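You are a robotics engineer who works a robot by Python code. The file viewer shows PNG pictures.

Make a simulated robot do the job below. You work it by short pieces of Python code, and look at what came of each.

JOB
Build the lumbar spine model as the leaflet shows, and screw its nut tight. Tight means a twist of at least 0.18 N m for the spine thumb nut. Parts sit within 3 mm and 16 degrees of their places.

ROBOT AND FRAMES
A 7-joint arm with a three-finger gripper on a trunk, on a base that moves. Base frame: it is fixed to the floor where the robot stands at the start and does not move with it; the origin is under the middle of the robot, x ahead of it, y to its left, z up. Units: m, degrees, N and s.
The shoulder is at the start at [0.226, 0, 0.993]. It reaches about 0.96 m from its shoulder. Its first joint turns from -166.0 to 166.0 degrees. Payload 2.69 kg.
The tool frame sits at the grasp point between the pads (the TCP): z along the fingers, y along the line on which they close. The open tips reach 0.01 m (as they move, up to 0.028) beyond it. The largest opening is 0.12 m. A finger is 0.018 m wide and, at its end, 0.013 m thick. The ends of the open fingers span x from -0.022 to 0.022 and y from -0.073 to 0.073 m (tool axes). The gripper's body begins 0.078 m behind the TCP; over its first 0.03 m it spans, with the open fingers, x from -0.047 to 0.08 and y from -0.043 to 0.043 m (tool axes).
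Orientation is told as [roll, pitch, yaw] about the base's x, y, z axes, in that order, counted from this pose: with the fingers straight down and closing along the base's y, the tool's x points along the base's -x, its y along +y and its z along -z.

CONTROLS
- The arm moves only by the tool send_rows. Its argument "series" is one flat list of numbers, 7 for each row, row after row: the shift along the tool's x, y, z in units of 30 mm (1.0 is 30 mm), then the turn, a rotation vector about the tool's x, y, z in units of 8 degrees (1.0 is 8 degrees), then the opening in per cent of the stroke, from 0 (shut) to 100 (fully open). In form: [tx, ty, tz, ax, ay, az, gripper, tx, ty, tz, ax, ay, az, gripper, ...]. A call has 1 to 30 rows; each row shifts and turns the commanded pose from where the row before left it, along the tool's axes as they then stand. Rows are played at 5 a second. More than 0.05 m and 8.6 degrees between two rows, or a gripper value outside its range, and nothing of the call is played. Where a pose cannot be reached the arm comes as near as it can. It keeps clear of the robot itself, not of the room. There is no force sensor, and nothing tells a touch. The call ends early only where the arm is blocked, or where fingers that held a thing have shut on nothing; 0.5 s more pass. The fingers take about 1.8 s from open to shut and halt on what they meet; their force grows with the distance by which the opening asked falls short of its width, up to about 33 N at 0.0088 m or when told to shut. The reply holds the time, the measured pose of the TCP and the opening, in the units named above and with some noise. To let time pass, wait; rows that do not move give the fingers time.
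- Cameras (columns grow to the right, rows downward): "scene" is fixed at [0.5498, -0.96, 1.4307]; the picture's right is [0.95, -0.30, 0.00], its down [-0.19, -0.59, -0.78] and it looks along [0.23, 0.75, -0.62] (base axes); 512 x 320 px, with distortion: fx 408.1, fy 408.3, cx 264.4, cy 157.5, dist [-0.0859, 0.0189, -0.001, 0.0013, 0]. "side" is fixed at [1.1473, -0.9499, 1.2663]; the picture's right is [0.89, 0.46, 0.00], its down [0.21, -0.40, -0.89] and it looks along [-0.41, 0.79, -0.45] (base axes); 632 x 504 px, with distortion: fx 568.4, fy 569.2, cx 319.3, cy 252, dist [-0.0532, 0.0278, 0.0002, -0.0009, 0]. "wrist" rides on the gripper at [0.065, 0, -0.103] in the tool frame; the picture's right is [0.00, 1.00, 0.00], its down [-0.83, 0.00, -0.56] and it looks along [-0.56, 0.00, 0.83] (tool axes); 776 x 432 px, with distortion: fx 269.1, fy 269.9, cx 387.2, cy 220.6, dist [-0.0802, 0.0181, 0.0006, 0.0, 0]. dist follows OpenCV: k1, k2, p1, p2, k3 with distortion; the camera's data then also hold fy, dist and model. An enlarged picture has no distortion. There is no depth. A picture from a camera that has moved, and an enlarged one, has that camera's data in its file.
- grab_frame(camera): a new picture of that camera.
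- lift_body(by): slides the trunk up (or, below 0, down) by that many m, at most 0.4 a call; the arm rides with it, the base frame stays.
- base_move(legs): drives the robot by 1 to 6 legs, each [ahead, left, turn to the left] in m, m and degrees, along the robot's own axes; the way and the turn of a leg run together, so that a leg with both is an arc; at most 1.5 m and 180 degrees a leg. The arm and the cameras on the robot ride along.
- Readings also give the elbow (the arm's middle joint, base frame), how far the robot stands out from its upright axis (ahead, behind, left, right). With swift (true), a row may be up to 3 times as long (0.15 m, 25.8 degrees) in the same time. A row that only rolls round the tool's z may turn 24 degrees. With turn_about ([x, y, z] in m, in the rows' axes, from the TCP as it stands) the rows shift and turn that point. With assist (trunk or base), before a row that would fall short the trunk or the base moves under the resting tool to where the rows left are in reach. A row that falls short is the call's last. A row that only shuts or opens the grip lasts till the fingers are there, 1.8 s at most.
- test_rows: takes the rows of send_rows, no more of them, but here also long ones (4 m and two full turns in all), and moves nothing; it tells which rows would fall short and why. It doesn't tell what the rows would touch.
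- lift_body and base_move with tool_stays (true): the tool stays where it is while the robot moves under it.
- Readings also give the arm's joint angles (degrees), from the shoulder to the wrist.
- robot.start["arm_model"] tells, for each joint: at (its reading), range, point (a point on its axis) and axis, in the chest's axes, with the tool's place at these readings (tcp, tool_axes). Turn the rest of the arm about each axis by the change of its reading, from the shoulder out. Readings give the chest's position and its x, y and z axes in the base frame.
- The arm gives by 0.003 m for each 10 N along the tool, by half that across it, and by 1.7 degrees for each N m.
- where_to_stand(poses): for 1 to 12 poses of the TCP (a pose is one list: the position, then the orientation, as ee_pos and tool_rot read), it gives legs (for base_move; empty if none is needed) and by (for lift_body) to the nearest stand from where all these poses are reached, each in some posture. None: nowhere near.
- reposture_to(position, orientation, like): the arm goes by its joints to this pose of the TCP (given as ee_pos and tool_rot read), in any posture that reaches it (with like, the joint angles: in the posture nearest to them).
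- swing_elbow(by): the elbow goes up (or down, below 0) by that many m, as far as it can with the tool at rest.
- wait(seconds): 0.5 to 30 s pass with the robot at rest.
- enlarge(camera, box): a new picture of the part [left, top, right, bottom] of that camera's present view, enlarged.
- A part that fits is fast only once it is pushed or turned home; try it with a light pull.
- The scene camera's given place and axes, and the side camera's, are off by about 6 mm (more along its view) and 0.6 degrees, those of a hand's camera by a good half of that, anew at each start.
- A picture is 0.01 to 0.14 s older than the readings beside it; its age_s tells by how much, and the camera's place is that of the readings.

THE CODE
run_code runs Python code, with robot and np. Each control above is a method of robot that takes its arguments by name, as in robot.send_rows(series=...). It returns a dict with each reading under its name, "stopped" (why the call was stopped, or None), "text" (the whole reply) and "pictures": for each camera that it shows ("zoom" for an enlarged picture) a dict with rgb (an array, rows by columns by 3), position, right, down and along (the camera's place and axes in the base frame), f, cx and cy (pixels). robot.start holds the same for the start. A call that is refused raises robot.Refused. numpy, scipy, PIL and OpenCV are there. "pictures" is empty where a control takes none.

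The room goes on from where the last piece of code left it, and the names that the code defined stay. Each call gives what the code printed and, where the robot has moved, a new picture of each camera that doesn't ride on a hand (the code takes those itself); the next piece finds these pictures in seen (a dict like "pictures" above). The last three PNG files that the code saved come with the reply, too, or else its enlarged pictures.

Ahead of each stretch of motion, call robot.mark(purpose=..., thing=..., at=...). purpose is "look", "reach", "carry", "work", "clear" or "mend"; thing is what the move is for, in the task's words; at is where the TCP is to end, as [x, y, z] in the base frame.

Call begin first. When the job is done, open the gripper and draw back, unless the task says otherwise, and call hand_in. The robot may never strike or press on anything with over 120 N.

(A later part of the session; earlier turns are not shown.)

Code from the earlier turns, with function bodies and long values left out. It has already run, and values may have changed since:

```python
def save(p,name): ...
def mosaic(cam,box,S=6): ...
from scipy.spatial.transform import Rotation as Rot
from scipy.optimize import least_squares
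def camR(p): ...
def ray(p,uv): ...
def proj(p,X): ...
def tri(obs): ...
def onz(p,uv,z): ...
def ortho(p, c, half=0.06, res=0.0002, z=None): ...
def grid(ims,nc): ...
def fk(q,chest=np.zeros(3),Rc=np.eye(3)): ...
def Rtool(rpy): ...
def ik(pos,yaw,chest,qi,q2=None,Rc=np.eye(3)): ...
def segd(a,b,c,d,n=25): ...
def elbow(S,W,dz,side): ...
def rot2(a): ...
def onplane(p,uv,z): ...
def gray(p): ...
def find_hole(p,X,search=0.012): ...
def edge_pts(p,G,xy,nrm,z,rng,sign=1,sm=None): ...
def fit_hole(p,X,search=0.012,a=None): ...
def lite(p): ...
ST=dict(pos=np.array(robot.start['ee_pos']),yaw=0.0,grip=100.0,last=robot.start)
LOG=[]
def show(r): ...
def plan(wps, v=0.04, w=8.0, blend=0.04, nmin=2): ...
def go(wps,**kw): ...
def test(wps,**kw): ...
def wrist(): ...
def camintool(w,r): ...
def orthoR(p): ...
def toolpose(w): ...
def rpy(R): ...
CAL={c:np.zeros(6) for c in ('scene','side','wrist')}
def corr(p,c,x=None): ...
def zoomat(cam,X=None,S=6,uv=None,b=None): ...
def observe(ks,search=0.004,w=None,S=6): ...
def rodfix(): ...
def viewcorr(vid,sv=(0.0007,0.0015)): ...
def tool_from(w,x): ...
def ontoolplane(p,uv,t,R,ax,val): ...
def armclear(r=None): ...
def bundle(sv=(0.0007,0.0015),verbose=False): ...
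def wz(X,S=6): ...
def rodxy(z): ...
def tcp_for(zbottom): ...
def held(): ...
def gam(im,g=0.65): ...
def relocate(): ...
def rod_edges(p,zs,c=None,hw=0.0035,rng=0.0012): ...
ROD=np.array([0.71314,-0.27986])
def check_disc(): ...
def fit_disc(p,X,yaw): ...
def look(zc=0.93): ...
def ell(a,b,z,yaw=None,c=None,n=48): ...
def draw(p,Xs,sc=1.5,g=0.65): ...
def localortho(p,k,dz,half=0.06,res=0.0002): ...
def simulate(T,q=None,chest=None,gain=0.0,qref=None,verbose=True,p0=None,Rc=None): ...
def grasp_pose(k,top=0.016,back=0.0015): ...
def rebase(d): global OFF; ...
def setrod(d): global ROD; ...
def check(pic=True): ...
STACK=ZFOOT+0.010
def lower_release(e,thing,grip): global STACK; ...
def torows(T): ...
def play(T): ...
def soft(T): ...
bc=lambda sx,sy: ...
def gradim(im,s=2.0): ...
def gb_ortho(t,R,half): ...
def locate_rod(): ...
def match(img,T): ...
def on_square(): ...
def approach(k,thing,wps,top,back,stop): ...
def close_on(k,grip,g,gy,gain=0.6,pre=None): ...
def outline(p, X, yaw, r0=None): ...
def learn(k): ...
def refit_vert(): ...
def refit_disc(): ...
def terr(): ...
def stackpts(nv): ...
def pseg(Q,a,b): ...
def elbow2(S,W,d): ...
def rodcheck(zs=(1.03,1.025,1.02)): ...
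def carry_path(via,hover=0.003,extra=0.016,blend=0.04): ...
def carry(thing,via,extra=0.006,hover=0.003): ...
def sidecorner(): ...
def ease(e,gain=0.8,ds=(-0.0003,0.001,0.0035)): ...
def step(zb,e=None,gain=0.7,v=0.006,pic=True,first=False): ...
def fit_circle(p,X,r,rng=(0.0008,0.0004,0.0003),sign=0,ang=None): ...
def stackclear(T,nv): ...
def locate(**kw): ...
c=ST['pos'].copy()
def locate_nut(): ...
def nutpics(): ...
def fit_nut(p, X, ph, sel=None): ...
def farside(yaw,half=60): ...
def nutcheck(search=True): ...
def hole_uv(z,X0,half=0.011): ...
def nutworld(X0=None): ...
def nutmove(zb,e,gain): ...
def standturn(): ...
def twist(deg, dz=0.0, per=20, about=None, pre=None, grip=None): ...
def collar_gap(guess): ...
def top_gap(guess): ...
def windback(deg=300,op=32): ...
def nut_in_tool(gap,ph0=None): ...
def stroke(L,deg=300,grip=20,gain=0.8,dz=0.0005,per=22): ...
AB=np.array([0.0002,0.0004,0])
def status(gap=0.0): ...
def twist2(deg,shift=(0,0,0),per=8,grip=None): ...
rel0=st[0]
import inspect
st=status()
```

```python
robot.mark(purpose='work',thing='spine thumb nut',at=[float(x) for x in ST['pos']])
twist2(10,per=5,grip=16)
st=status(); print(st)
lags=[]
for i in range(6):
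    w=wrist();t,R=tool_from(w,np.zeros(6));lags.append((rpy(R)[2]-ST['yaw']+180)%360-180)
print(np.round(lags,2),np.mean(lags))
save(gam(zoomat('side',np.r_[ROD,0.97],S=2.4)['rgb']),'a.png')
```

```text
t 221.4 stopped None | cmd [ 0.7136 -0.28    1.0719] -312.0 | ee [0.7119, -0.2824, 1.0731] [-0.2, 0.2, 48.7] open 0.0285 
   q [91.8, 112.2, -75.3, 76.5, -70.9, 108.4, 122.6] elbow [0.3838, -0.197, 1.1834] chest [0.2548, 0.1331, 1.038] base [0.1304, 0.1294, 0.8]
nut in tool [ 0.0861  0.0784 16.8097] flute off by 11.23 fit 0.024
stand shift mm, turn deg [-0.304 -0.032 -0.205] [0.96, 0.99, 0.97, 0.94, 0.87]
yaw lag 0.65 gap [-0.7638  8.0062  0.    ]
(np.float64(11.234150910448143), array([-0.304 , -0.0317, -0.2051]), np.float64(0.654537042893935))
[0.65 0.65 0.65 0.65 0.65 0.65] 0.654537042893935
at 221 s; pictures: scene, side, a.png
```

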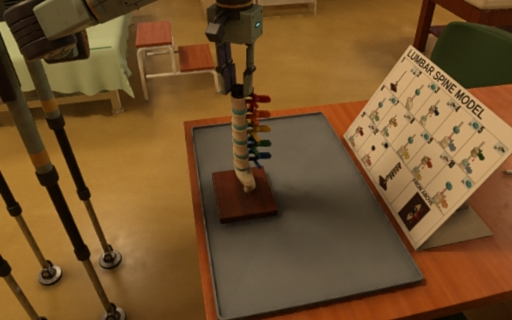

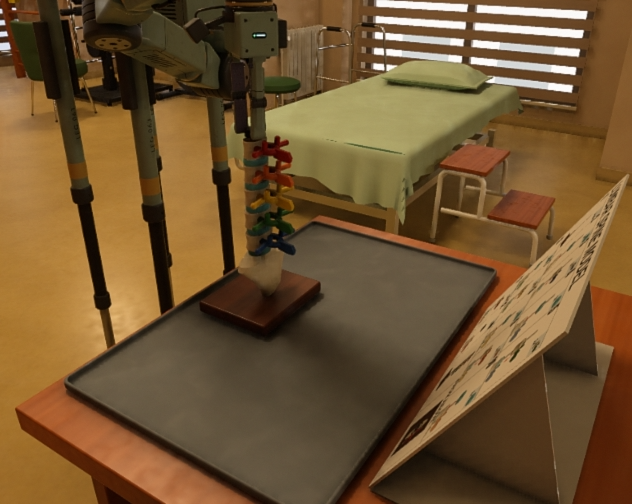

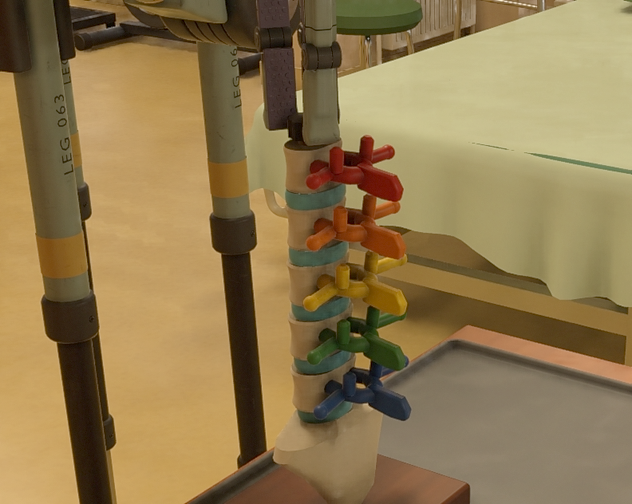

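```python
import glob,os
PRE={c:zoomat(c,np.r_[ROD,1.03],5.0) for c in ('side','scene')}
PREW=wrist()
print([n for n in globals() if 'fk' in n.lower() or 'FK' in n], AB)
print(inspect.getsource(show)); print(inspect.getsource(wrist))
print(sorted(glob.glob('*1333*')+glob.glob('*/*1333*')), os.getcwd())
save(gam(PREW['rgb']),'a.png'); save(gam(PRE['side']['rgb']),'b.png'); save(gam(PRE['scene']['rgb']),'c.png')
```

```text
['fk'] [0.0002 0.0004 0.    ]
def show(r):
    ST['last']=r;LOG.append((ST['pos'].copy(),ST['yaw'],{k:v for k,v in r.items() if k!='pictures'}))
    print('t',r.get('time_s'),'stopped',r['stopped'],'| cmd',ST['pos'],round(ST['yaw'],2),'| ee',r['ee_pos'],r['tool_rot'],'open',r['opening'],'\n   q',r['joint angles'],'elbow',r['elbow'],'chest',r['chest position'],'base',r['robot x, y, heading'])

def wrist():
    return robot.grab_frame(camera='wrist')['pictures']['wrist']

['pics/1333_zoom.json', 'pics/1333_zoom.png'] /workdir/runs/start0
at 221 s; pictures: a.png, b.png, c.png
```

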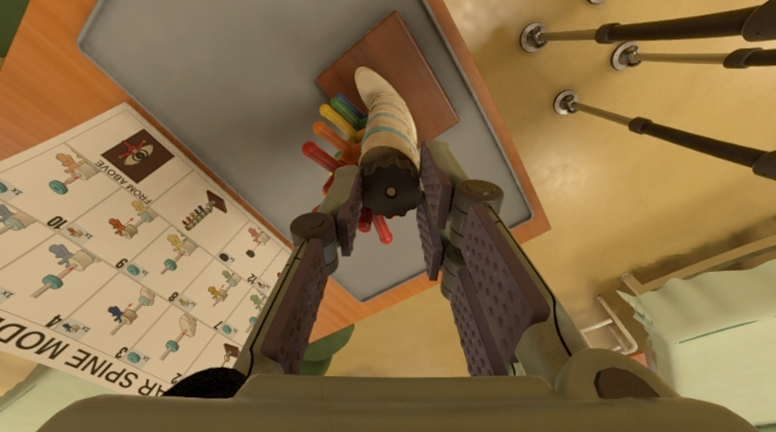

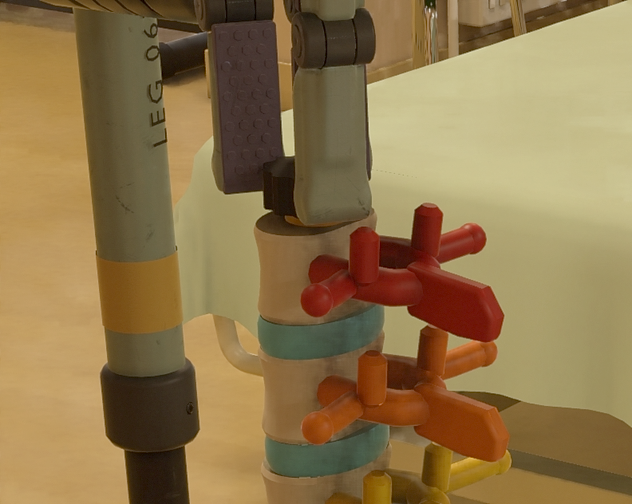

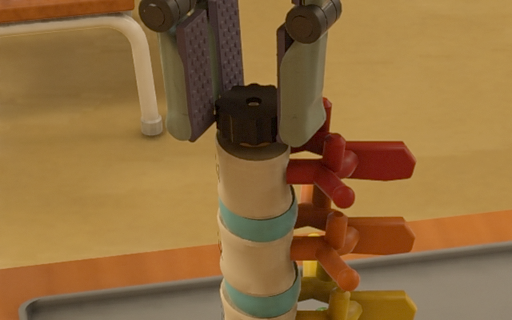

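```python
import cv2
from PIL import Image
old=np.array(Image.open('pics/1333_zoom.png').convert('RGB'))
new=zoomat('side',np.r_[ROD,STACK+0.015],5.6)
def sh(a,b,box):
    x0,y0,x1,y1=box
    A=cv2.cvtColor(a[y0:y1,x0:x1],cv2.COLOR_RGB2GRAY).astype(np.float32);B=cv2.cvtColor(b[y0:y1,x0:x1],cv2.COLOR_RGB2GRAY).astype(np.float32)
    return cv2.phaseCorrelate(A,B,cv2.createHanningWindow((x1-x0,y1-y0),cv2.CV_32F))
mmpx=np.linalg.norm(np.r_[ROD,1.03]-new['position'])/new['f']*1000
print('mm/px',mmpx)
print('arch',sh(old,new['rgb'],(400,290,560,470)),'body',sh(old,new['rgb'],(230,330,400,500)),'bg',sh(old,new['rgb'],(420,0,630,160)))
for p,y,r in LOG[-16:]:
    print(r['time_s'],p,round(y,1),np.round((np.array(r['ee_pos'])-p)*1000,1),r['tool_rot'][:2],round((r['tool_rot'][2]-y+180)%360-180,2),r['opening'],r['joint angles'])
```

```text
mm/px 0.26402218823168955
arch ((0.03690908436779239, 0.005370088234229797), 0.945449003511005) body ((0.05766737515828879, 0.019882570211123607), 0.9204879731307795) bg ((0.00372749880001777, -0.008184369137055114), 0.9826987204728304)
182.4 [ 0.7127 -0.2789  1.0787] -235.0 [-0.  -1.6  1.8] [0.1, 0.4] 0.2 0.0292 [91.5, 112.9, -74.8, 75.7, -70.7, 109.1, 46.0]
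184.1 [ 0.7143 -0.28    1.0787] -352.0 [-1.7 -0.8  1.9] [-0.1, 0.0] 0.4 0.0292 [91.4, 113.1, -75.4, 75.4, -70.3, 108.7, 162.5]
188.0 [ 0.7131 -0.2799  1.0757] -52.0 [ 0.8 -0.1 -0.6] [0.1, 0.3] 0.2 0.0379 [91.0, 110.7, -73.0, 75.9, -72.6, 110.6, -136.4]
192.3 [ 0.7133 -0.2802  1.0752] -352.0 [-1.8 -2.5 -0.3] [-0.2, -0.2] -0.2 0.0288 [92.0, 112.9, -75.6, 76.3, -70.2, 108.1, 163.2]
196.1 [ 0.7131 -0.2799  1.0757] -52.0 [-1.8 -0.3 -2.1] [0.1, 0.1] 0.0 0.0381 [91.3, 110.6, -73.1, 76.3, -72.7, 110.4, -136.2]
200.3 [ 0.7132 -0.2804  1.0752] -352.0 [ 0.6  0.1 -1.5] [0.0, 0.3] 0.0 0.0287 [91.4, 112.8, -75.9, 75.8, -70.4, 108.5, 163.1]
204.4 [ 0.7131 -0.2799  1.0757] -50.0 [ 1.1  0.9 -0.2] [0.2, 0.1] 0.5 0.038 [91.0, 110.5, -72.7, 76.0, -72.8, 110.8, -138.4]
208.6 [ 0.7132 -0.2804  1.0752] -350.0 [-0.7 -0.2  0.1] [0.1, -0.1] -0.2 0.0289 [91.8, 113.0, -75.8, 76.0, -70.1, 108.2, 161.2]
212.6 [ 0.7131 -0.2799  1.0757] -22.0 [ 1.5 -0.5 -0.1] [0.2, 0.1] 0.4 0.0382 [90.2, 108.5, -70.6, 75.9, -75.3, 112.6, -165.9]
216.5 [ 0.7132 -0.2795  1.0749] -212.0 [-1.3 -0.3 -0.6] [-0.1, 0.3] -0.3 0.0287 [92.0, 111.9, -74.6, 76.8, -71.2, 108.6, 23.9]
217.8 [ 0.7134 -0.2796  1.0729] -244.0 [ 0.1 -0.3  0.5] [-0.1, 0.2] -0.3 0.0287 [92.0, 113.2, -76.4, 76.4, -69.7, 107.4, 55.3]
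218.6 [ 0.7135 -0.2796  1.0719] -260.0 [-0.1 -0.4  1.5] [-0.3, 0.5] -0.3 0.0287 [91.9, 112.6, -75.5, 76.6, -70.8, 108.0, 71.7]
219.3 [ 0.7136 -0.2798  1.0719] -276.0 [-0.5 -0.2  1.3] [-0.6, 0.4] 0.0 0.0287 [92.1, 112.8, -75.7, 76.6, -70.4, 107.7, 87.1]
220.1 [ 0.7136 -0.2799  1.0719] -292.0 [ 0.  -0.6  1.2] [-0.4, 0.0] 0.2 0.0287 [92.0, 112.1, -75.0, 76.7, -70.9, 108.1, 103.2]
220.7 [ 0.7136 -0.28    1.0719] -302.0 [-0.4 -1.   1. ] [-0.1, 0.0] 0.3 0.0287 [92.0, 113.0, -76.2, 76.4, -70.0, 107.6, 112.6]
221.4 [ 0.7136 -0.28    1.0719] -312.0 [-1.7 -2.4  1.2] [-0.2, 0.2] 0.7 0.0285 [91.8, 112.2, -75.3, 76.5, -70.9, 108.4, 122.6]
at 221 s; pictures: 1355_zoom.png
```

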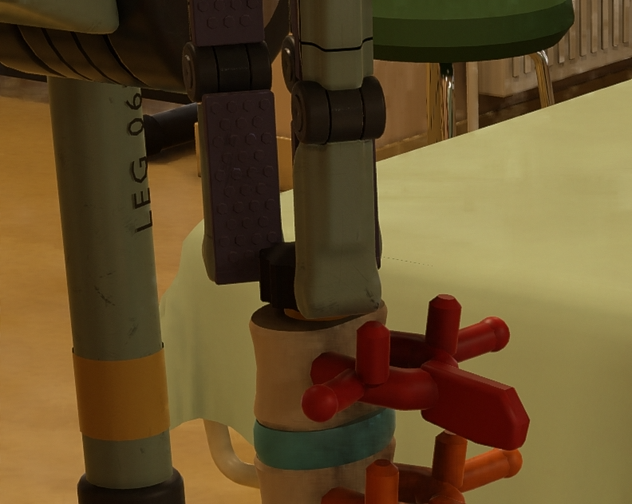

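```python
import json
fs=sorted(glob.glob('pics/*wrist.json'),key=lambda s:int(os.path.basename(s).split('_')[0]))
prev=None;FR=[]
for f in fs[-60:]:
    j=json.load(open(f))
    if prev is None: print(j.keys())
    key=tuple(np.round(j['position'],5))
    w={k:(np.array(v) if isinstance(v,list) else v) for k,v in j.items()}
    t,R=tool_from(w,np.zeros(6))
    if key!=prev:
        FR.append([f]);print(f,t,np.round(rpy(R),2))
    else: FR[-1].append(f)
    prev=key
print([len(x) for x in FR]);print({k:v for k,v in PREW.items() if k!='rgb'})
```

```text
dict_keys(['position', 'right', 'down', 'along', 'f', 'cx', 'cy', 'fy', 'dist', 'model', 'age_s'])
pics/797_wrist.json [ 0.7129 -0.2802  1.0629] [ -0.15  -0.02 174.52]
pics/813_wrist.json [ 0.7136 -0.2808  1.0011] [ -0.18   0.08 174.54]
pics/823_wrist.json [ 0.6845 -0.4547  0.8232] [ 0.13 -0.08 64.98]
pics/832_wrist.json [ 0.6812 -0.4558  0.8081] [-0.02 -0.09 64.98]
pics/848_wrist.json [ 0.7096 -0.2816  1.0984] [ -0.26   0.17 173.79]
pics/868_wrist.json [ 0.711  -0.2785  1.0819] [ -0.3    0.23 173.63]
pics/885_wrist.json [ 0.7117 -0.2804  1.076 ] [ -0.18   0.12 173.81]
pics/900_wrist.json [ 0.7113 -0.28    1.023 ] [  0.02   0.2  174.09]
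pics/909_wrist.json [ 0.7064 -0.1619  0.8227] [  -0.07    0.04 -109.99]
pics/918_wrist.json [ 0.7038 -0.1594  0.794 ] [  -0.14    0.1  -110.04]
pics/924_wrist.json [ 0.7151 -0.2812  1.084 ] [  0.04   0.07 175.28]
pics/941_wrist.json [ 0.7136 -0.2804  1.064 ] [  0.11   0.11 175.36]
pics/956_wrist.json [ 0.7134 -0.2784  1.0607] [  0.29   0.37 175.36]
pics/970_wrist.json [ 0.7139 -0.2775  1.0372] [  0.21   0.12 175.25]
pics/985_wrist.json [ 0.8772 -0.111   0.8212] [  -0.24    0.06 -138.62]
pics/994_wrist.json [ 0.8807 -0.1115  0.8069] [  -0.3     0.05 -138.54]
pics/1001_wrist.json [ 0.7124 -0.2794  1.0988] [  0.19   0.24 170.32]
pics/1022_wrist.json [ 0.7134 -0.2798  1.078 ] [ -0.39   0.26 170.35]
pics/1038_wrist.json [ 0.7122 -0.2801  1.0719] [ -0.35   0.23 170.44]
pics/1052_wrist.json [ 0.7118 -0.2794  1.0594] [ -0.36   0.23 170.33]
pics/1070_wrist.json [ 0.8729 -0.005   0.8083] [ -0.08  -0.01 -97.89]
pics/1076_wrist.json [ 0.8751 -0.005   0.8024] [  0.15   0.03 -97.94]
pics/1083_wrist.json [ 0.8758 -0.0048  0.8037] [  0.2    0.1  -97.93]
pics/1092_wrist.json [ 0.7135 -0.2832  1.0935] [ -0.39   0.06 -55.12]
pics/1102_wrist.json [ 0.7122 -0.2817  1.0902] [  0.06   0.04 -54.84]
pics/1112_wrist.json [ 0.712  -0.2809  1.0872] [  0.02  -0.02 -54.87]
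pics/1122_wrist.json [ 0.7121 -0.2809  1.0838] [ -0.    -0.06 -54.9 ]
pics/1132_wrist.json [ 0.712  -0.2814  1.0809] [  0.03  -0.12 -55.  ]
pics/1147_wrist.json [ 0.7129 -0.2802  1.0813] [ -0.05   0.57 125.13]
pics/1175_wrist.json [ 0.714  -0.2812  1.0793] [-0.21 -0.    8.3 ]
pics/1185_wrist.json [ 0.7112 -0.2814  1.076 ] [  0.01   0.26 -51.75]
pics/1195_wrist.json [ 0.7112 -0.2818  1.0746] [-0.25 -0.12  7.86]
pics/1207_wrist.json [ 0.7111 -0.2803  1.0753] [ -0.08   0.1  -51.93]
pics/1215_wrist.json [ 0.7147 -0.282   1.074 ] [-0.14  0.4   7.93]
pics/1223_wrist.json [ 0.7119 -0.2794  1.0753] [  0.15   0.31 -49.64]
pics/1228_wrist.json [ 0.7126 -0.2813  1.0756] [-0.06 -0.03  9.69]
pics/1236_wrist.json [ 0.713  -0.2814  1.0748] [  0.12   0.26 -21.58]
pics/1246_wrist.json [ 0.7121 -0.2791  1.0753] [ -0.1    0.44 147.56]
pics/1261_wrist.json [ 0.7134 -0.2805  1.0745] [ -0.18   0.28 115.62]
pics/1276_wrist.json [ 0.7134 -0.2804  1.0746] [-0.3   0.64 99.56]
pics/1286_wrist.json [ 0.7133 -0.2796  1.0729] [-0.44  0.38 84.01]
pics/1296_wrist.json [ 0.7136 -0.2813  1.0732] [-0.59 -0.02 67.98]
pics/1311_wrist.json [ 0.7127 -0.282   1.0722] [-0.21  0.17 58.24]
pics/1335_wrist.json [ 0.7129 -0.2814  1.073 ] [-0.31  0.3  48.65]
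[1, 1, 1, 1, 1, 1, 1, 1, 1, 1, 1, 1, 1, 1, 1, 1, 1, 1, 1, 1, 1, 1, 1, 1, 1, 1, 1, 1, 1, 1, 3, 1, 2, 1, 1, 1, 2, 2, 2, 1, 1, 2, 3, 8]
{'position': array([ 0.6699, -0.3294,  1.1763]), 'right': array([-0.7543,  0.6565, -0.0046]), 'down': array([0.5452, 0.6304, 0.5526]), 'along': array([ 0.3658,  0.4143, -0.8335]), 'f': 269.1, 'cx': 387.2, 'cy': 220.6, 'fy': 269.9, 'dist': array([-0.0802,  0.0181,  0.0006,  0.    ,  0.    ]), 'model': 'radial', 'age_s': 0.032}
at 221 s; pictures: none, as the robot has not moved
```

```python
from scipy.sparse import lil_matrix
YW={1147:-235,1175:-352,1195:-352,1215:-352,1228:-350,1246:-212,1261:-244,1276:-260,1286:-276,1296:-292,1311:-302,1335:-312}
def loadw(group):
    j=json.load(open(group[0]));w={k:(np.array(v) if isinstance(v,list) else v) for k,v in j.items()}
    w['rgb']=np.mean([np.array(Image.open(g.replace('.json','.png')).convert('RGB'),float) for g in group],0).astype(np.uint8);return w
VF=330;VS=1500
def prep(w,yaw):
    K=np.array([[w['f'],0,w['cx']],[0,w['fy'],w['cy']],[0,0,1]])
    t,R=tool_from(w,np.zeros(6));c=corr(w,'wrist',CAL['wrist']);Rc=camR(c)
    if abs(Rc[:,2]@np.array(c['along'])-1)>1e-3: Rc=Rc.T
    Rct=R.T@Rc;pc=R.T@(c['position']-t);Rn=Rtool([0,0,yaw])
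    u,v=np.meshgrid(np.arange(VS),np.arange(VS));a=(u-VS/2)/VF;b=-(v-VS/2)/VF
    r=np.hypot(a,b)+1e-9;th=2*np.arctan(r/2);D=np.stack([np.sin(th)*a/r,np.sin(th)*b/r,-np.cos(th)],-1)@(Rn@Rct)
    ok=D[...,2]>0.35;x=D[...,0]/np.maximum(D[...,2],.1);y=D[...,1]/np.maximum(D[...,2],.1);r2=x*x+y*y;k1,k2,p1,p2,_=w['dist']
    g=1+k1*r2+k2*r2*r2;mx=(K[0,0]*(x*g+2*p1*x*y+p2*(r2+2*x*x))+K[0,2]).astype(np.float32);my=(K[1,1]*(y*g+p1*(r2+2*y*y)+2*p2*x*y)+K[1,2]).astype(np.float32)
    m=np.zeros((432,776),np.uint8);m[4:345,4:-4]=255;cv2.fillPoly(m,[np.array([[320,130],[460,130],[520,180],[600,350],[230,350],[280,205]])],0)
    im=cv2.remap(cv2.cvtColor(w['rgb'],cv2.COLOR_RGB2GRAY),mx,my,cv2.INTER_CUBIC);M=cv2.remap(m,mx,my,cv2.INTER_NEAREST)*ok
    return dict(im=im*ok.astype(np.uint8),M=cv2.erode(M.astype(np.uint8),np.ones((11,11))),Rn=Rn,pc=pc,t=np.r_[ROD,t[2]],yaw=yaw)
def vdir(p):
    a=(p[:,0]-VS/2)/VF;b=-(p[:,1]-VS/2)/VF;r=np.hypot(a,b)+1e-9;th=2*np.arctan(r/2);return np.stack([np.sin(th)*a/r,np.sin(th)*b/r,-np.cos(th)],-1)
PF=[]
for g in FR:
    n=int(os.path.basename(g[0]).split('_')[0])
    if n in YW: PF.append(prep(loadw(g),YW[n]));PF[-1]['n']=n
sift=cv2.SIFT_create(contrastThreshold=0.015)
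def feats(p):
    k,d=sift.detectAndCompute(p['im'],p['M']);p['k']=np.array([x.pt for x in k]);p['d']=d;p['D']=vdir(p['k']);p['o']=p['t']+p['Rn']@p['pc']
for p in PF: feats(p)
def pairs(PF):
    P=[]
    for i in range(len(PF)):
        for j in range(i+1,len(PF)):
            a,b=PF[i],PF[j]
            if abs((a['yaw']-b['yaw']+180)%360-180)>95: continue
            ms=[m for m,n in cv2.BFMatcher().knnMatch(a['d'],b['d'],k=2) if m.distance<0.7*n.distance]
            if not ms: continue
            A=a['D'][[m.queryIdx for m in ms]];B=b['D'][[m.trainIdx for m in ms]];bl=b['o']-a['o']
            if np.linalg.norm(bl)<0.008:
                continue
            n=np.cross(bl,A);n/=np.linalg.norm(n,axis=1)[:,None];e=(n*B).sum(1);k=(abs(e)<0.02)&(np.linalg.norm(A-B,axis=1)<np.linalg.norm(bl)/0.2+0.02)
            if k.sum()>8: P.append((i,j,A[k],B[k]))
    return P
def ba(PF,P):
    def res(x):
        x=x.reshape(-1,6);out=[];Rs=[Rot.from_rotvec(np.radians(v[:3])).as_matrix() for v in x]
        os_=[p['t']+v[3:]/1000+R@p['Rn']@p['pc'] for p,v,R in zip(PF,x,Rs)]
        for i,j,A,B in P:
            A2=A@Rs[i].T;B2=B@Rs[j].T;n=np.cross(os_[j]-os_[i],A2);n/=np.linalg.norm(n,axis=1)[:,None];out.append((n*B2).sum(1)/0.001)
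        out.append((x/[0.3,0.3,2,0.3,0.3,1.0]).ravel());return np.concatenate(out)
    s=least_squares(res,np.zeros(6*len(PF)),loss='soft_l1');C=np.linalg.inv(s.jac.T@s.jac);return s,C
P=pairs(PF);print(len(P),sum(len(p[2]) for p in P));s,C=ba(PF,P);print('median res mrad',np.median(abs(s.fun)))
x=s.x.reshape(-1,6);ref=5
for i,(p,v) in enumerate(zip(PF,x)):
    sd=np.sqrt(max(0,C[6*i+2,6*i+2]+C[6*ref+2,6*ref+2]-2*C[6*i+2,6*ref+2]));print(p['n'],p['yaw'],v.round(2),'lag vs free',round(v[2]-x[ref,2],3),'+-',round(sd,3))
```

```text
22 1974
median res mrad 0.35408864735336776
1147 -235 [-0.22 -0.03  0.02 -0.46  0.92  0.62] lag vs free 0.266 +- 0.086
1175 -352 [ 0.14 -0.03  0.5   0.04  0.02 -0.18] lag vs free 0.748 +- 0.198
1195 -352 [ 0.3   0.01 -0.23  0.05  0.03 -0.09] lag vs free 0.013 +- 0.289
1215 -352 [ 0.19  0.34 -0.11  0.12  0.08 -0.  ] lag vs free 0.134 +- 0.137
1228 -350 [ 0.27  0.26 -0.18  0.29  0.18  0.29] lag vs free 0.062 +- 0.125
1246 -212 [-0.07  0.09 -0.25  0.01 -0.02 -0.29] lag vs free 0.0 +- 0.0
1261 -244 [-0.05 -0.06 -0.41  0.11  0.08 -0.73] lag vs free -0.168 +- 0.093
1276 -260 [-0.32 -0.1  -0.41  0.13 -0.03 -0.78] lag vs free -0.168 +- 0.097
1286 -276 [-0.3  -0.23 -0.05  0.17  0.32  0.84] lag vs free 0.199 +- 0.098
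1296 -292 [ 0.02 -0.31  0.2  -0.12 -0.33  0.18] lag vs free 0.444 +- 0.099
1311 -302 [-0.01  0.03  0.41 -0.24 -1.25  0.54] lag vs free 0.655 +- 0.099
1335 -312 [ 0.07  0.09  0.73 -0.4  -1.08 -0.38] lag vs free 0.978 +- 0.1
at 221 s; pictures: none, as the robot has not moved
```

```python
PRE8=[wrist() for _ in range(3)]
robot.mark(purpose='clear',thing='spine thumb nut',at=[float(x) for x in ST['pos']])
play(np.array([np.r_[ST['pos'],ST['yaw'],40]]))
POST8=[wrist() for _ in range(3)]
def avgw(L):
    w=dict(L[0]);w['rgb']=np.mean([x['rgb'] for x in L],0).astype(np.uint8);return w
pa=prep(avgw(PRE8),ST['yaw']);pb=prep(avgw(POST8),ST['yaw'])
M=cv2.erode(pa['M'],np.ones((41,41)))
p0=cv2.goodFeaturesToTrack(pa['im'],600,0.01,7,mask=M);p1,ok,err=cv2.calcOpticalFlowPyrLK(pa['im'],pb['im'],p0,None,winSize=(17,17))
ok=ok.ravel()>0;A=vdir(p0[ok,0]);B=vdir(p1[ok,0]);o=pa['t']+pa['Rn']@pa['pc']
k=A[:,2]<-0.2;A=A[k];B=B[k]
Xt=o+A*((0.78-o[2])/A[:,2])[:,None];Xf=o+A*((0-o[2])/A[:,2])[:,None];X=np.where((Xt[:,0]>0.61)[:,None],Xt,Xf)
def rs(v):
    R=Rot.from_rotvec(np.radians(v[:3])).as_matrix();o2=pa['t']+v[3:]/1000+R@pa['Rn']@pa['pc'];D=X-o2;D/=np.linalg.norm(D,axis=1)[:,None];return ((D-B@R.T)/0.0005).ravel()
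s=least_squares(rs,np.zeros(6),loss='soft_l1');print('spring-back rot deg, shift mm',s.x.round(3),len(A),np.median(abs(s.fun)))
print('torque from spring-back',-s.x[2]/1.7)
print(nut_in_tool(0.0));standturn()
save(gam(POST8[0]['rgb']),'a.png');save(gam(zoomat('scene',np.r_[ROD,1.03],5.0)['rgb']),'b.png')
```

```text
t 222.2 stopped None | cmd [ 0.7136 -0.28    1.0719] -312.0 | ee [0.7136, -0.2806, 1.0735] [-0.1, -0.3, 48.2] open 0.0475 
   q [91.8, 112.1, -75.3, 76.3, -70.6, 108.3, 123.2] elbow [0.3841, -0.1959, 1.1806] chest [0.255, 0.1332, 1.038] base [0.1304, 0.1294, 0.8]
spring-back rot deg, shift mm [ 0.403 -0.254 -0.709  1.244  0.748 -0.285] 174 0.34316172929627076
torque from spring-back 0.41696034665235193
nut in tool [ 1.5214  0.5044 17.0289] flute off by 11.62 fit 0.019
(array([0.0015, 0.0005, 0.017 ]), np.float64(11.620004021161009))
stand shift mm, turn deg [-0.299 -0.033 -0.2  ] [0.96, 0.99, 0.97, 0.94, 0.87]
at 222 s; pictures: scene, side, a.png, b.png
```

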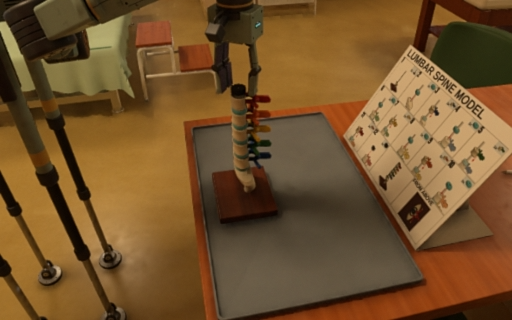

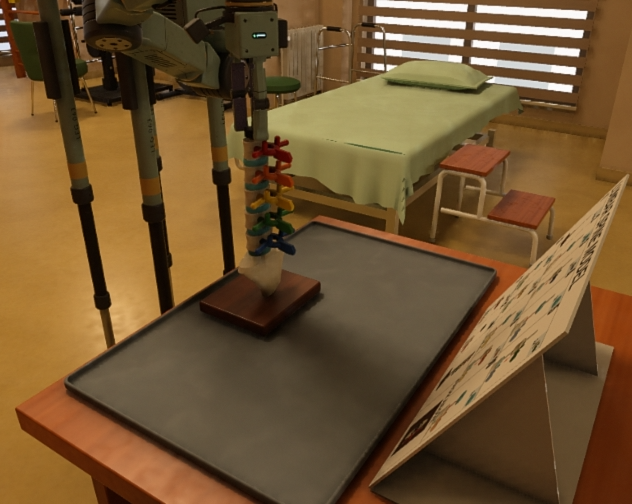

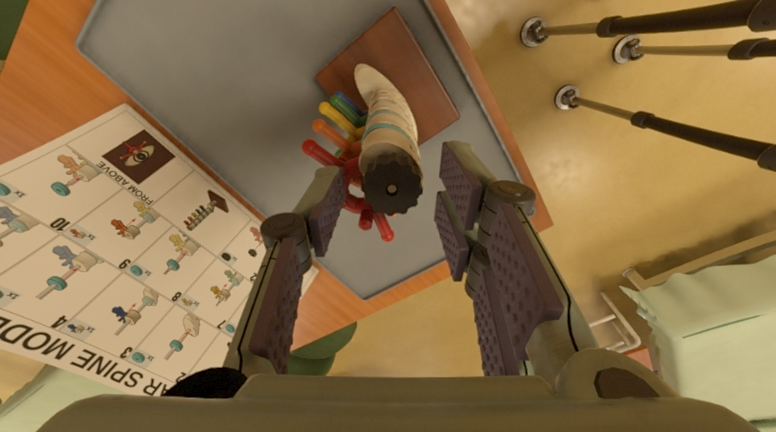

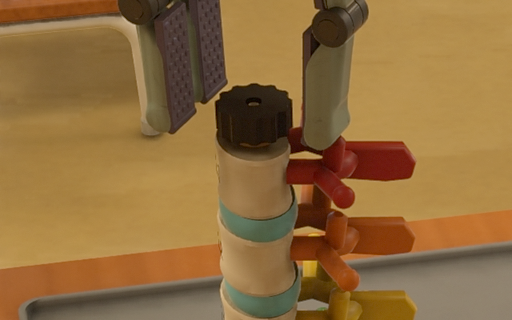

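```python
for end in ([0.68,-0.08,1.09],[0.64,-0.10,1.09],[0.66,-0.06,1.085]):
    W=[(np.r_[ST['pos'][:2],1.10],None,60),(np.array(end),None,100)]
    test(W)
    T=plan(W);print(T.round(3))
```

```text
9 every row is in reach
[[   0.714   -0.28     1.078 -312.      44.197]
 [   0.713   -0.279    1.089 -312.      52.591]
 [   0.711   -0.263    1.097 -312.      62.244]
 [   0.705   -0.229    1.097 -312.      70.239]
 [   0.699   -0.194    1.096 -312.      77.153]
 [   0.693   -0.16     1.094 -312.      84.067]
 [   0.688   -0.125    1.092 -312.      90.981]
 [   0.683   -0.095    1.091 -312.      96.994]
 [   0.68    -0.08     1.09  -312.     100.   ]]
8 every row is in reach
[[   0.714   -0.28     1.078 -312.      44.694]
 [   0.713   -0.278    1.091 -312.      54.083]
 [   0.704   -0.256    1.098 -312.      64.88 ]
 [   0.689   -0.22     1.097 -312.      73.352]
 [   0.674   -0.184    1.095 -312.      81.416]
 [   0.659   -0.147    1.093 -312.      89.481]
 [   0.646   -0.116    1.091 -312.      96.494]
 [   0.64    -0.1      1.09  -312.     100.   ]]
9 every row is in reach
[[   0.714   -0.28     1.078 -312.      44.547]
 [   0.713   -0.279    1.091 -312.      53.641]
 [   0.708   -0.256    1.098 -312.      63.998]
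 [   0.699   -0.219    1.096 -312.      71.15 ]
 [   0.69    -0.182    1.093 -312.      77.853]
 [   0.681   -0.145    1.091 -312.      84.555]
 [   0.672   -0.108    1.088 -312.      91.258]
 [   0.664   -0.076    1.086 -312.      97.086]
 [   0.66    -0.06     1.085 -312.     100.   ]]
at 222 s; pictures: scene, side
```

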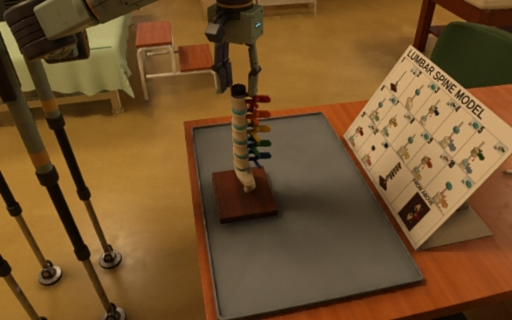

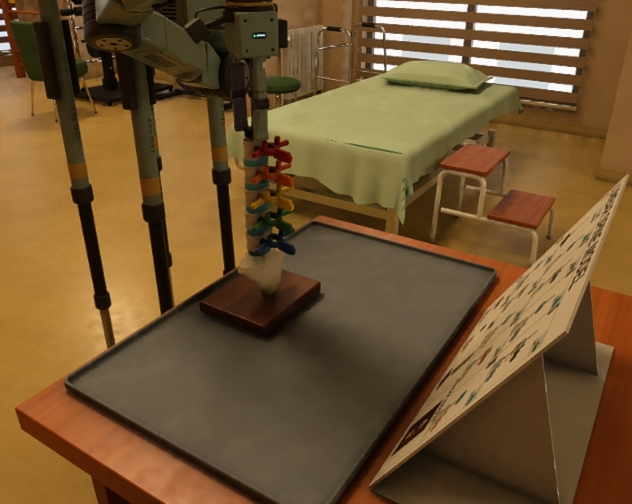

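```python
end=np.array([0.66,-0.09,1.095])
W=[(np.r_[ST['pos'][:2],1.102],None,60),(end,None,100)]
T=plan(W,blend=0.03)
txt=robot.test_rows(series=sum(torows(T),[]))['text'];print(txt)
c=stackclear(T,5)
assert 'every row' in txt and c>0.08
robot.mark(purpose='clear',thing='spine thumb nut',at=[float(x) for x in end])
play(T)
standturn();print('nut gap',top_gap(0))
save(gam(zoomat('side',np.r_[ROD,0.94],S=2.2)['rgb']),'a.png')
save(gam(zoomat('scene',np.r_[ROD,0.95],S=2.5)['rgb']),'b.png')
save(gam(zoomat('side',np.r_[ROD,1.035],S=6)['rgb']),'c.png')
```

```text
every row is in reach
Traceback (most recent call last):
  File "code109", line 5, in <module>
    c=stackclear(T,5)
  File "code75", line 4, in stackclear
    o=simulate(T,verbose=False);r=ST['last'];Q=stackpts(nv);m=[]
  File "code28", line 13, in simulate
    out.append(np.r_[q,pp[3],segd(pp[5],E,P['tip'],P['foot']),segd(pp[1],pp[3],P['tip'],P['foot'])])
                                          ~^^^^^^^
TypeError: list indices must be integers or slices, not str
at 222 s; pictures: scene, side
```

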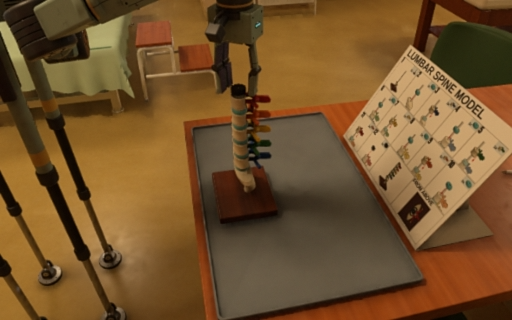

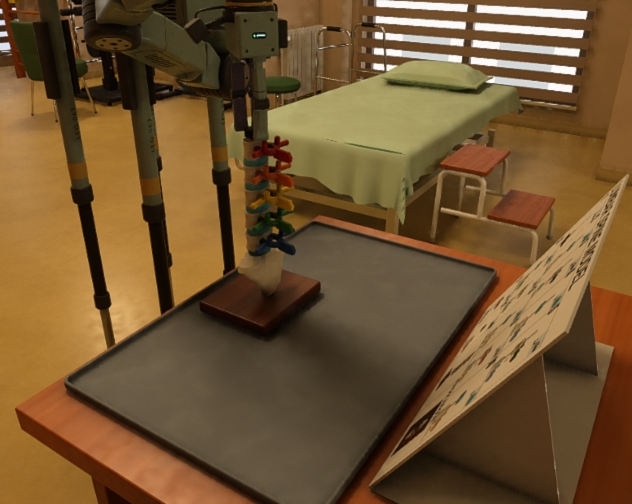

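```python
P={'tip':np.r_[ROD,1.056],'foot':np.r_[ROD,0.80]}
c=stackclear(T,5)
txt=robot.test_rows(series=sum(torows(T),[]))['text'];print(txt)
assert 'every row' in txt and c>0.08
robot.mark(purpose='clear',thing='spine thumb nut',at=[float(x) for x in end])
play(T)
save(gam(zoomat('side',np.r_[ROD,0.94],S=2.2)['rgb']),'a.png')
save(gam(zoomat('scene',np.r_[ROD,0.95],S=2.5)['rgb']),'b.png')
save(gam(zoomat('side',np.r_[ROD,1.035],S=6)['rgb']),'c.png')
standturn();print('nut gap',top_gap(0))
```

```text
stack clear [0.244 0.256 0.267 0.276 0.288 0.303 0.319 0.327]
every row is in reach
t 224.3 stopped None | cmd [ 0.66  -0.09   1.095] -312.0 | ee [0.6599, -0.0893, 1.0947] [-0.2, 0.1, 47.9] open 0.1195 
   q [98.6, 112.5, -58.6, 109.0, -56.9, 109.3, 155.3] elbow [0.3376, -0.1932, 1.1944] chest [0.2551, 0.1331, 1.0373] base [0.1304, 0.1294, 0.8]
stand shift mm, turn deg [-0.308 -0.032 -0.193] [0.96, 0.98, 0.97, 0.95, 0.8]
nut gap [-0.1352  0.2269  0.935 ]
at 224 s; pictures: scene, side, a.png, b.png, c.png
```

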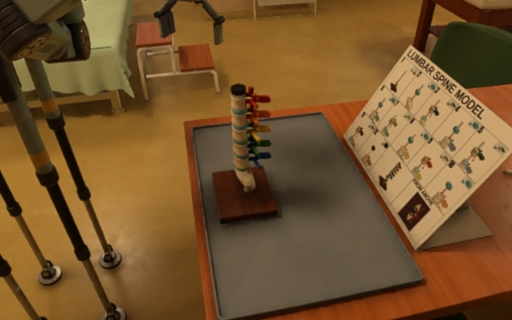

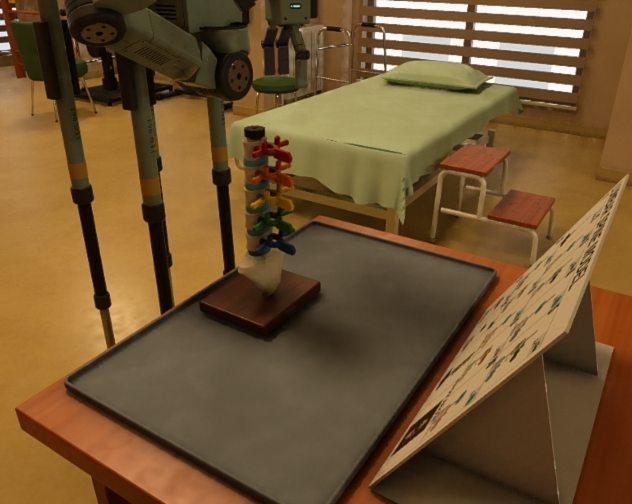

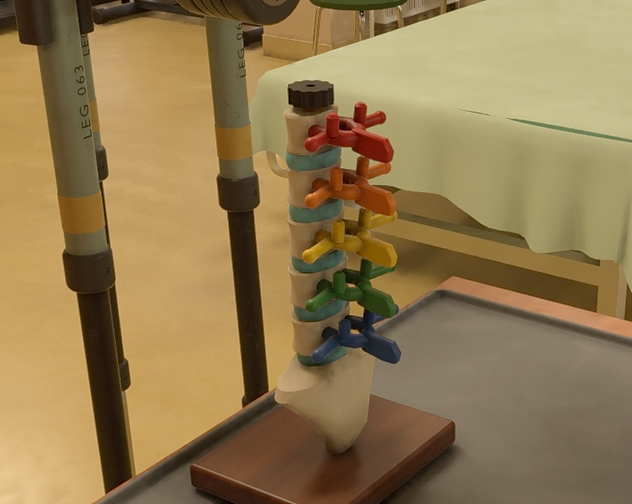

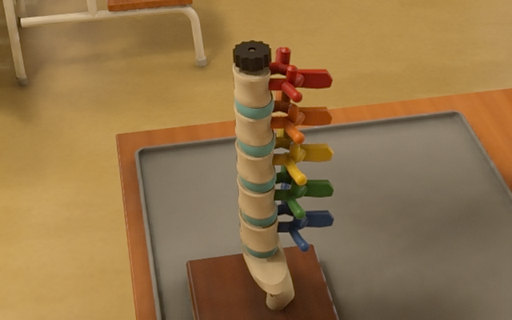

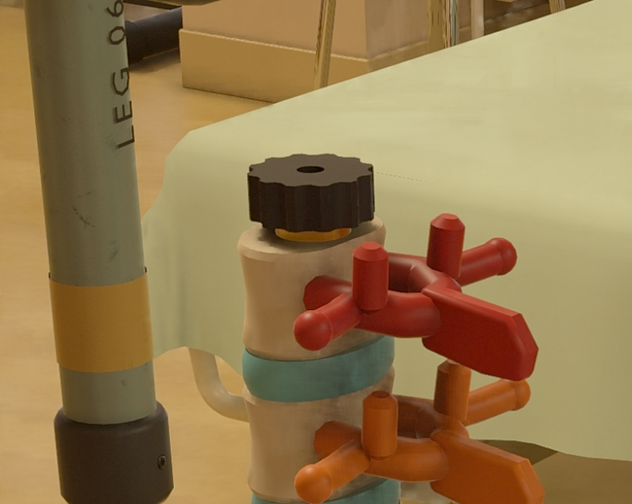

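```python
a=robot.enlarge(camera='scene',box=[340,40,512,148])['pictures']['zoom']['rgb']
b=robot.enlarge(camera='scene',box=[335,125,507,245])['pictures']['zoom']['rgb']
save(cv2.resize(a,None,fx=2,fy=2,interpolation=cv2.INTER_CUBIC),'a.png');save(cv2.resize(b,None,fx=2,fy=2,interpolation=cv2.INTER_CUBIC),'b.png')
save(gam(wrist()['rgb']),'c.png')
```

```text
at 224 s; pictures: a.png, b.png, c.png
```

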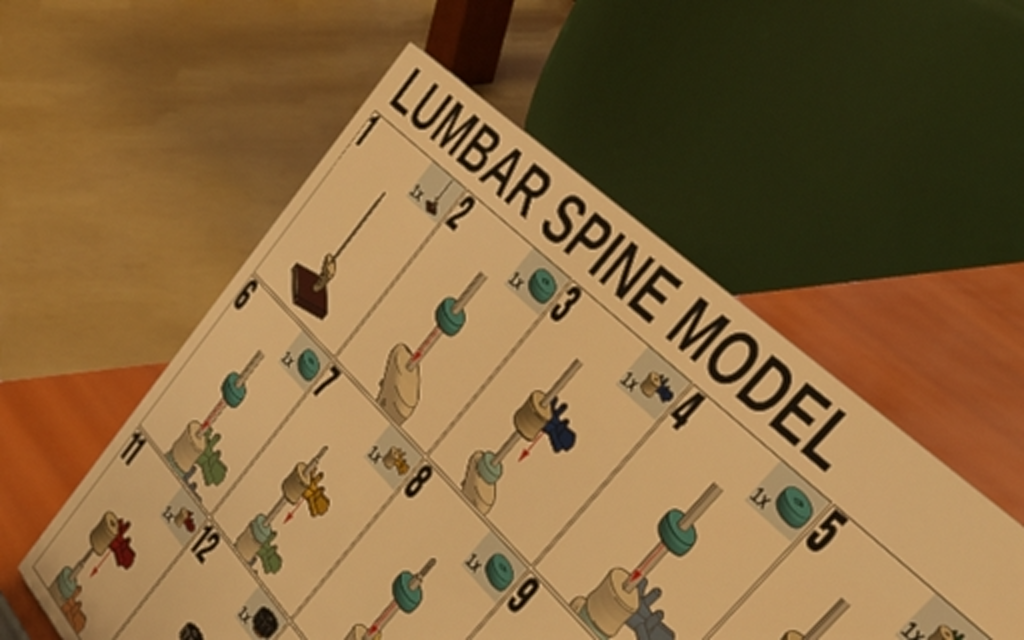

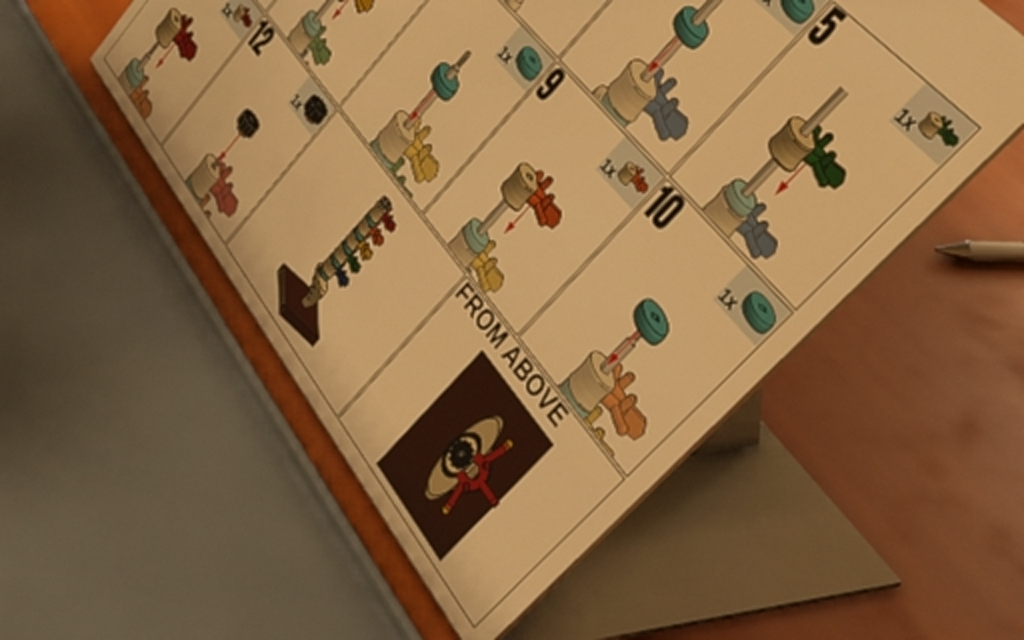

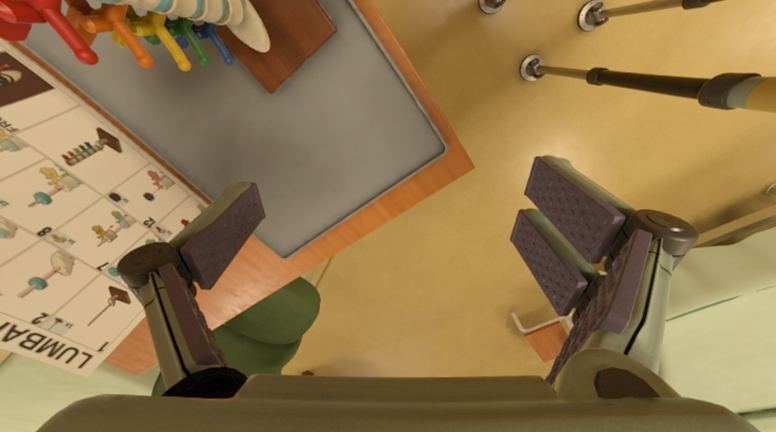

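Request:
hand_in()

```text
Handed in.
```

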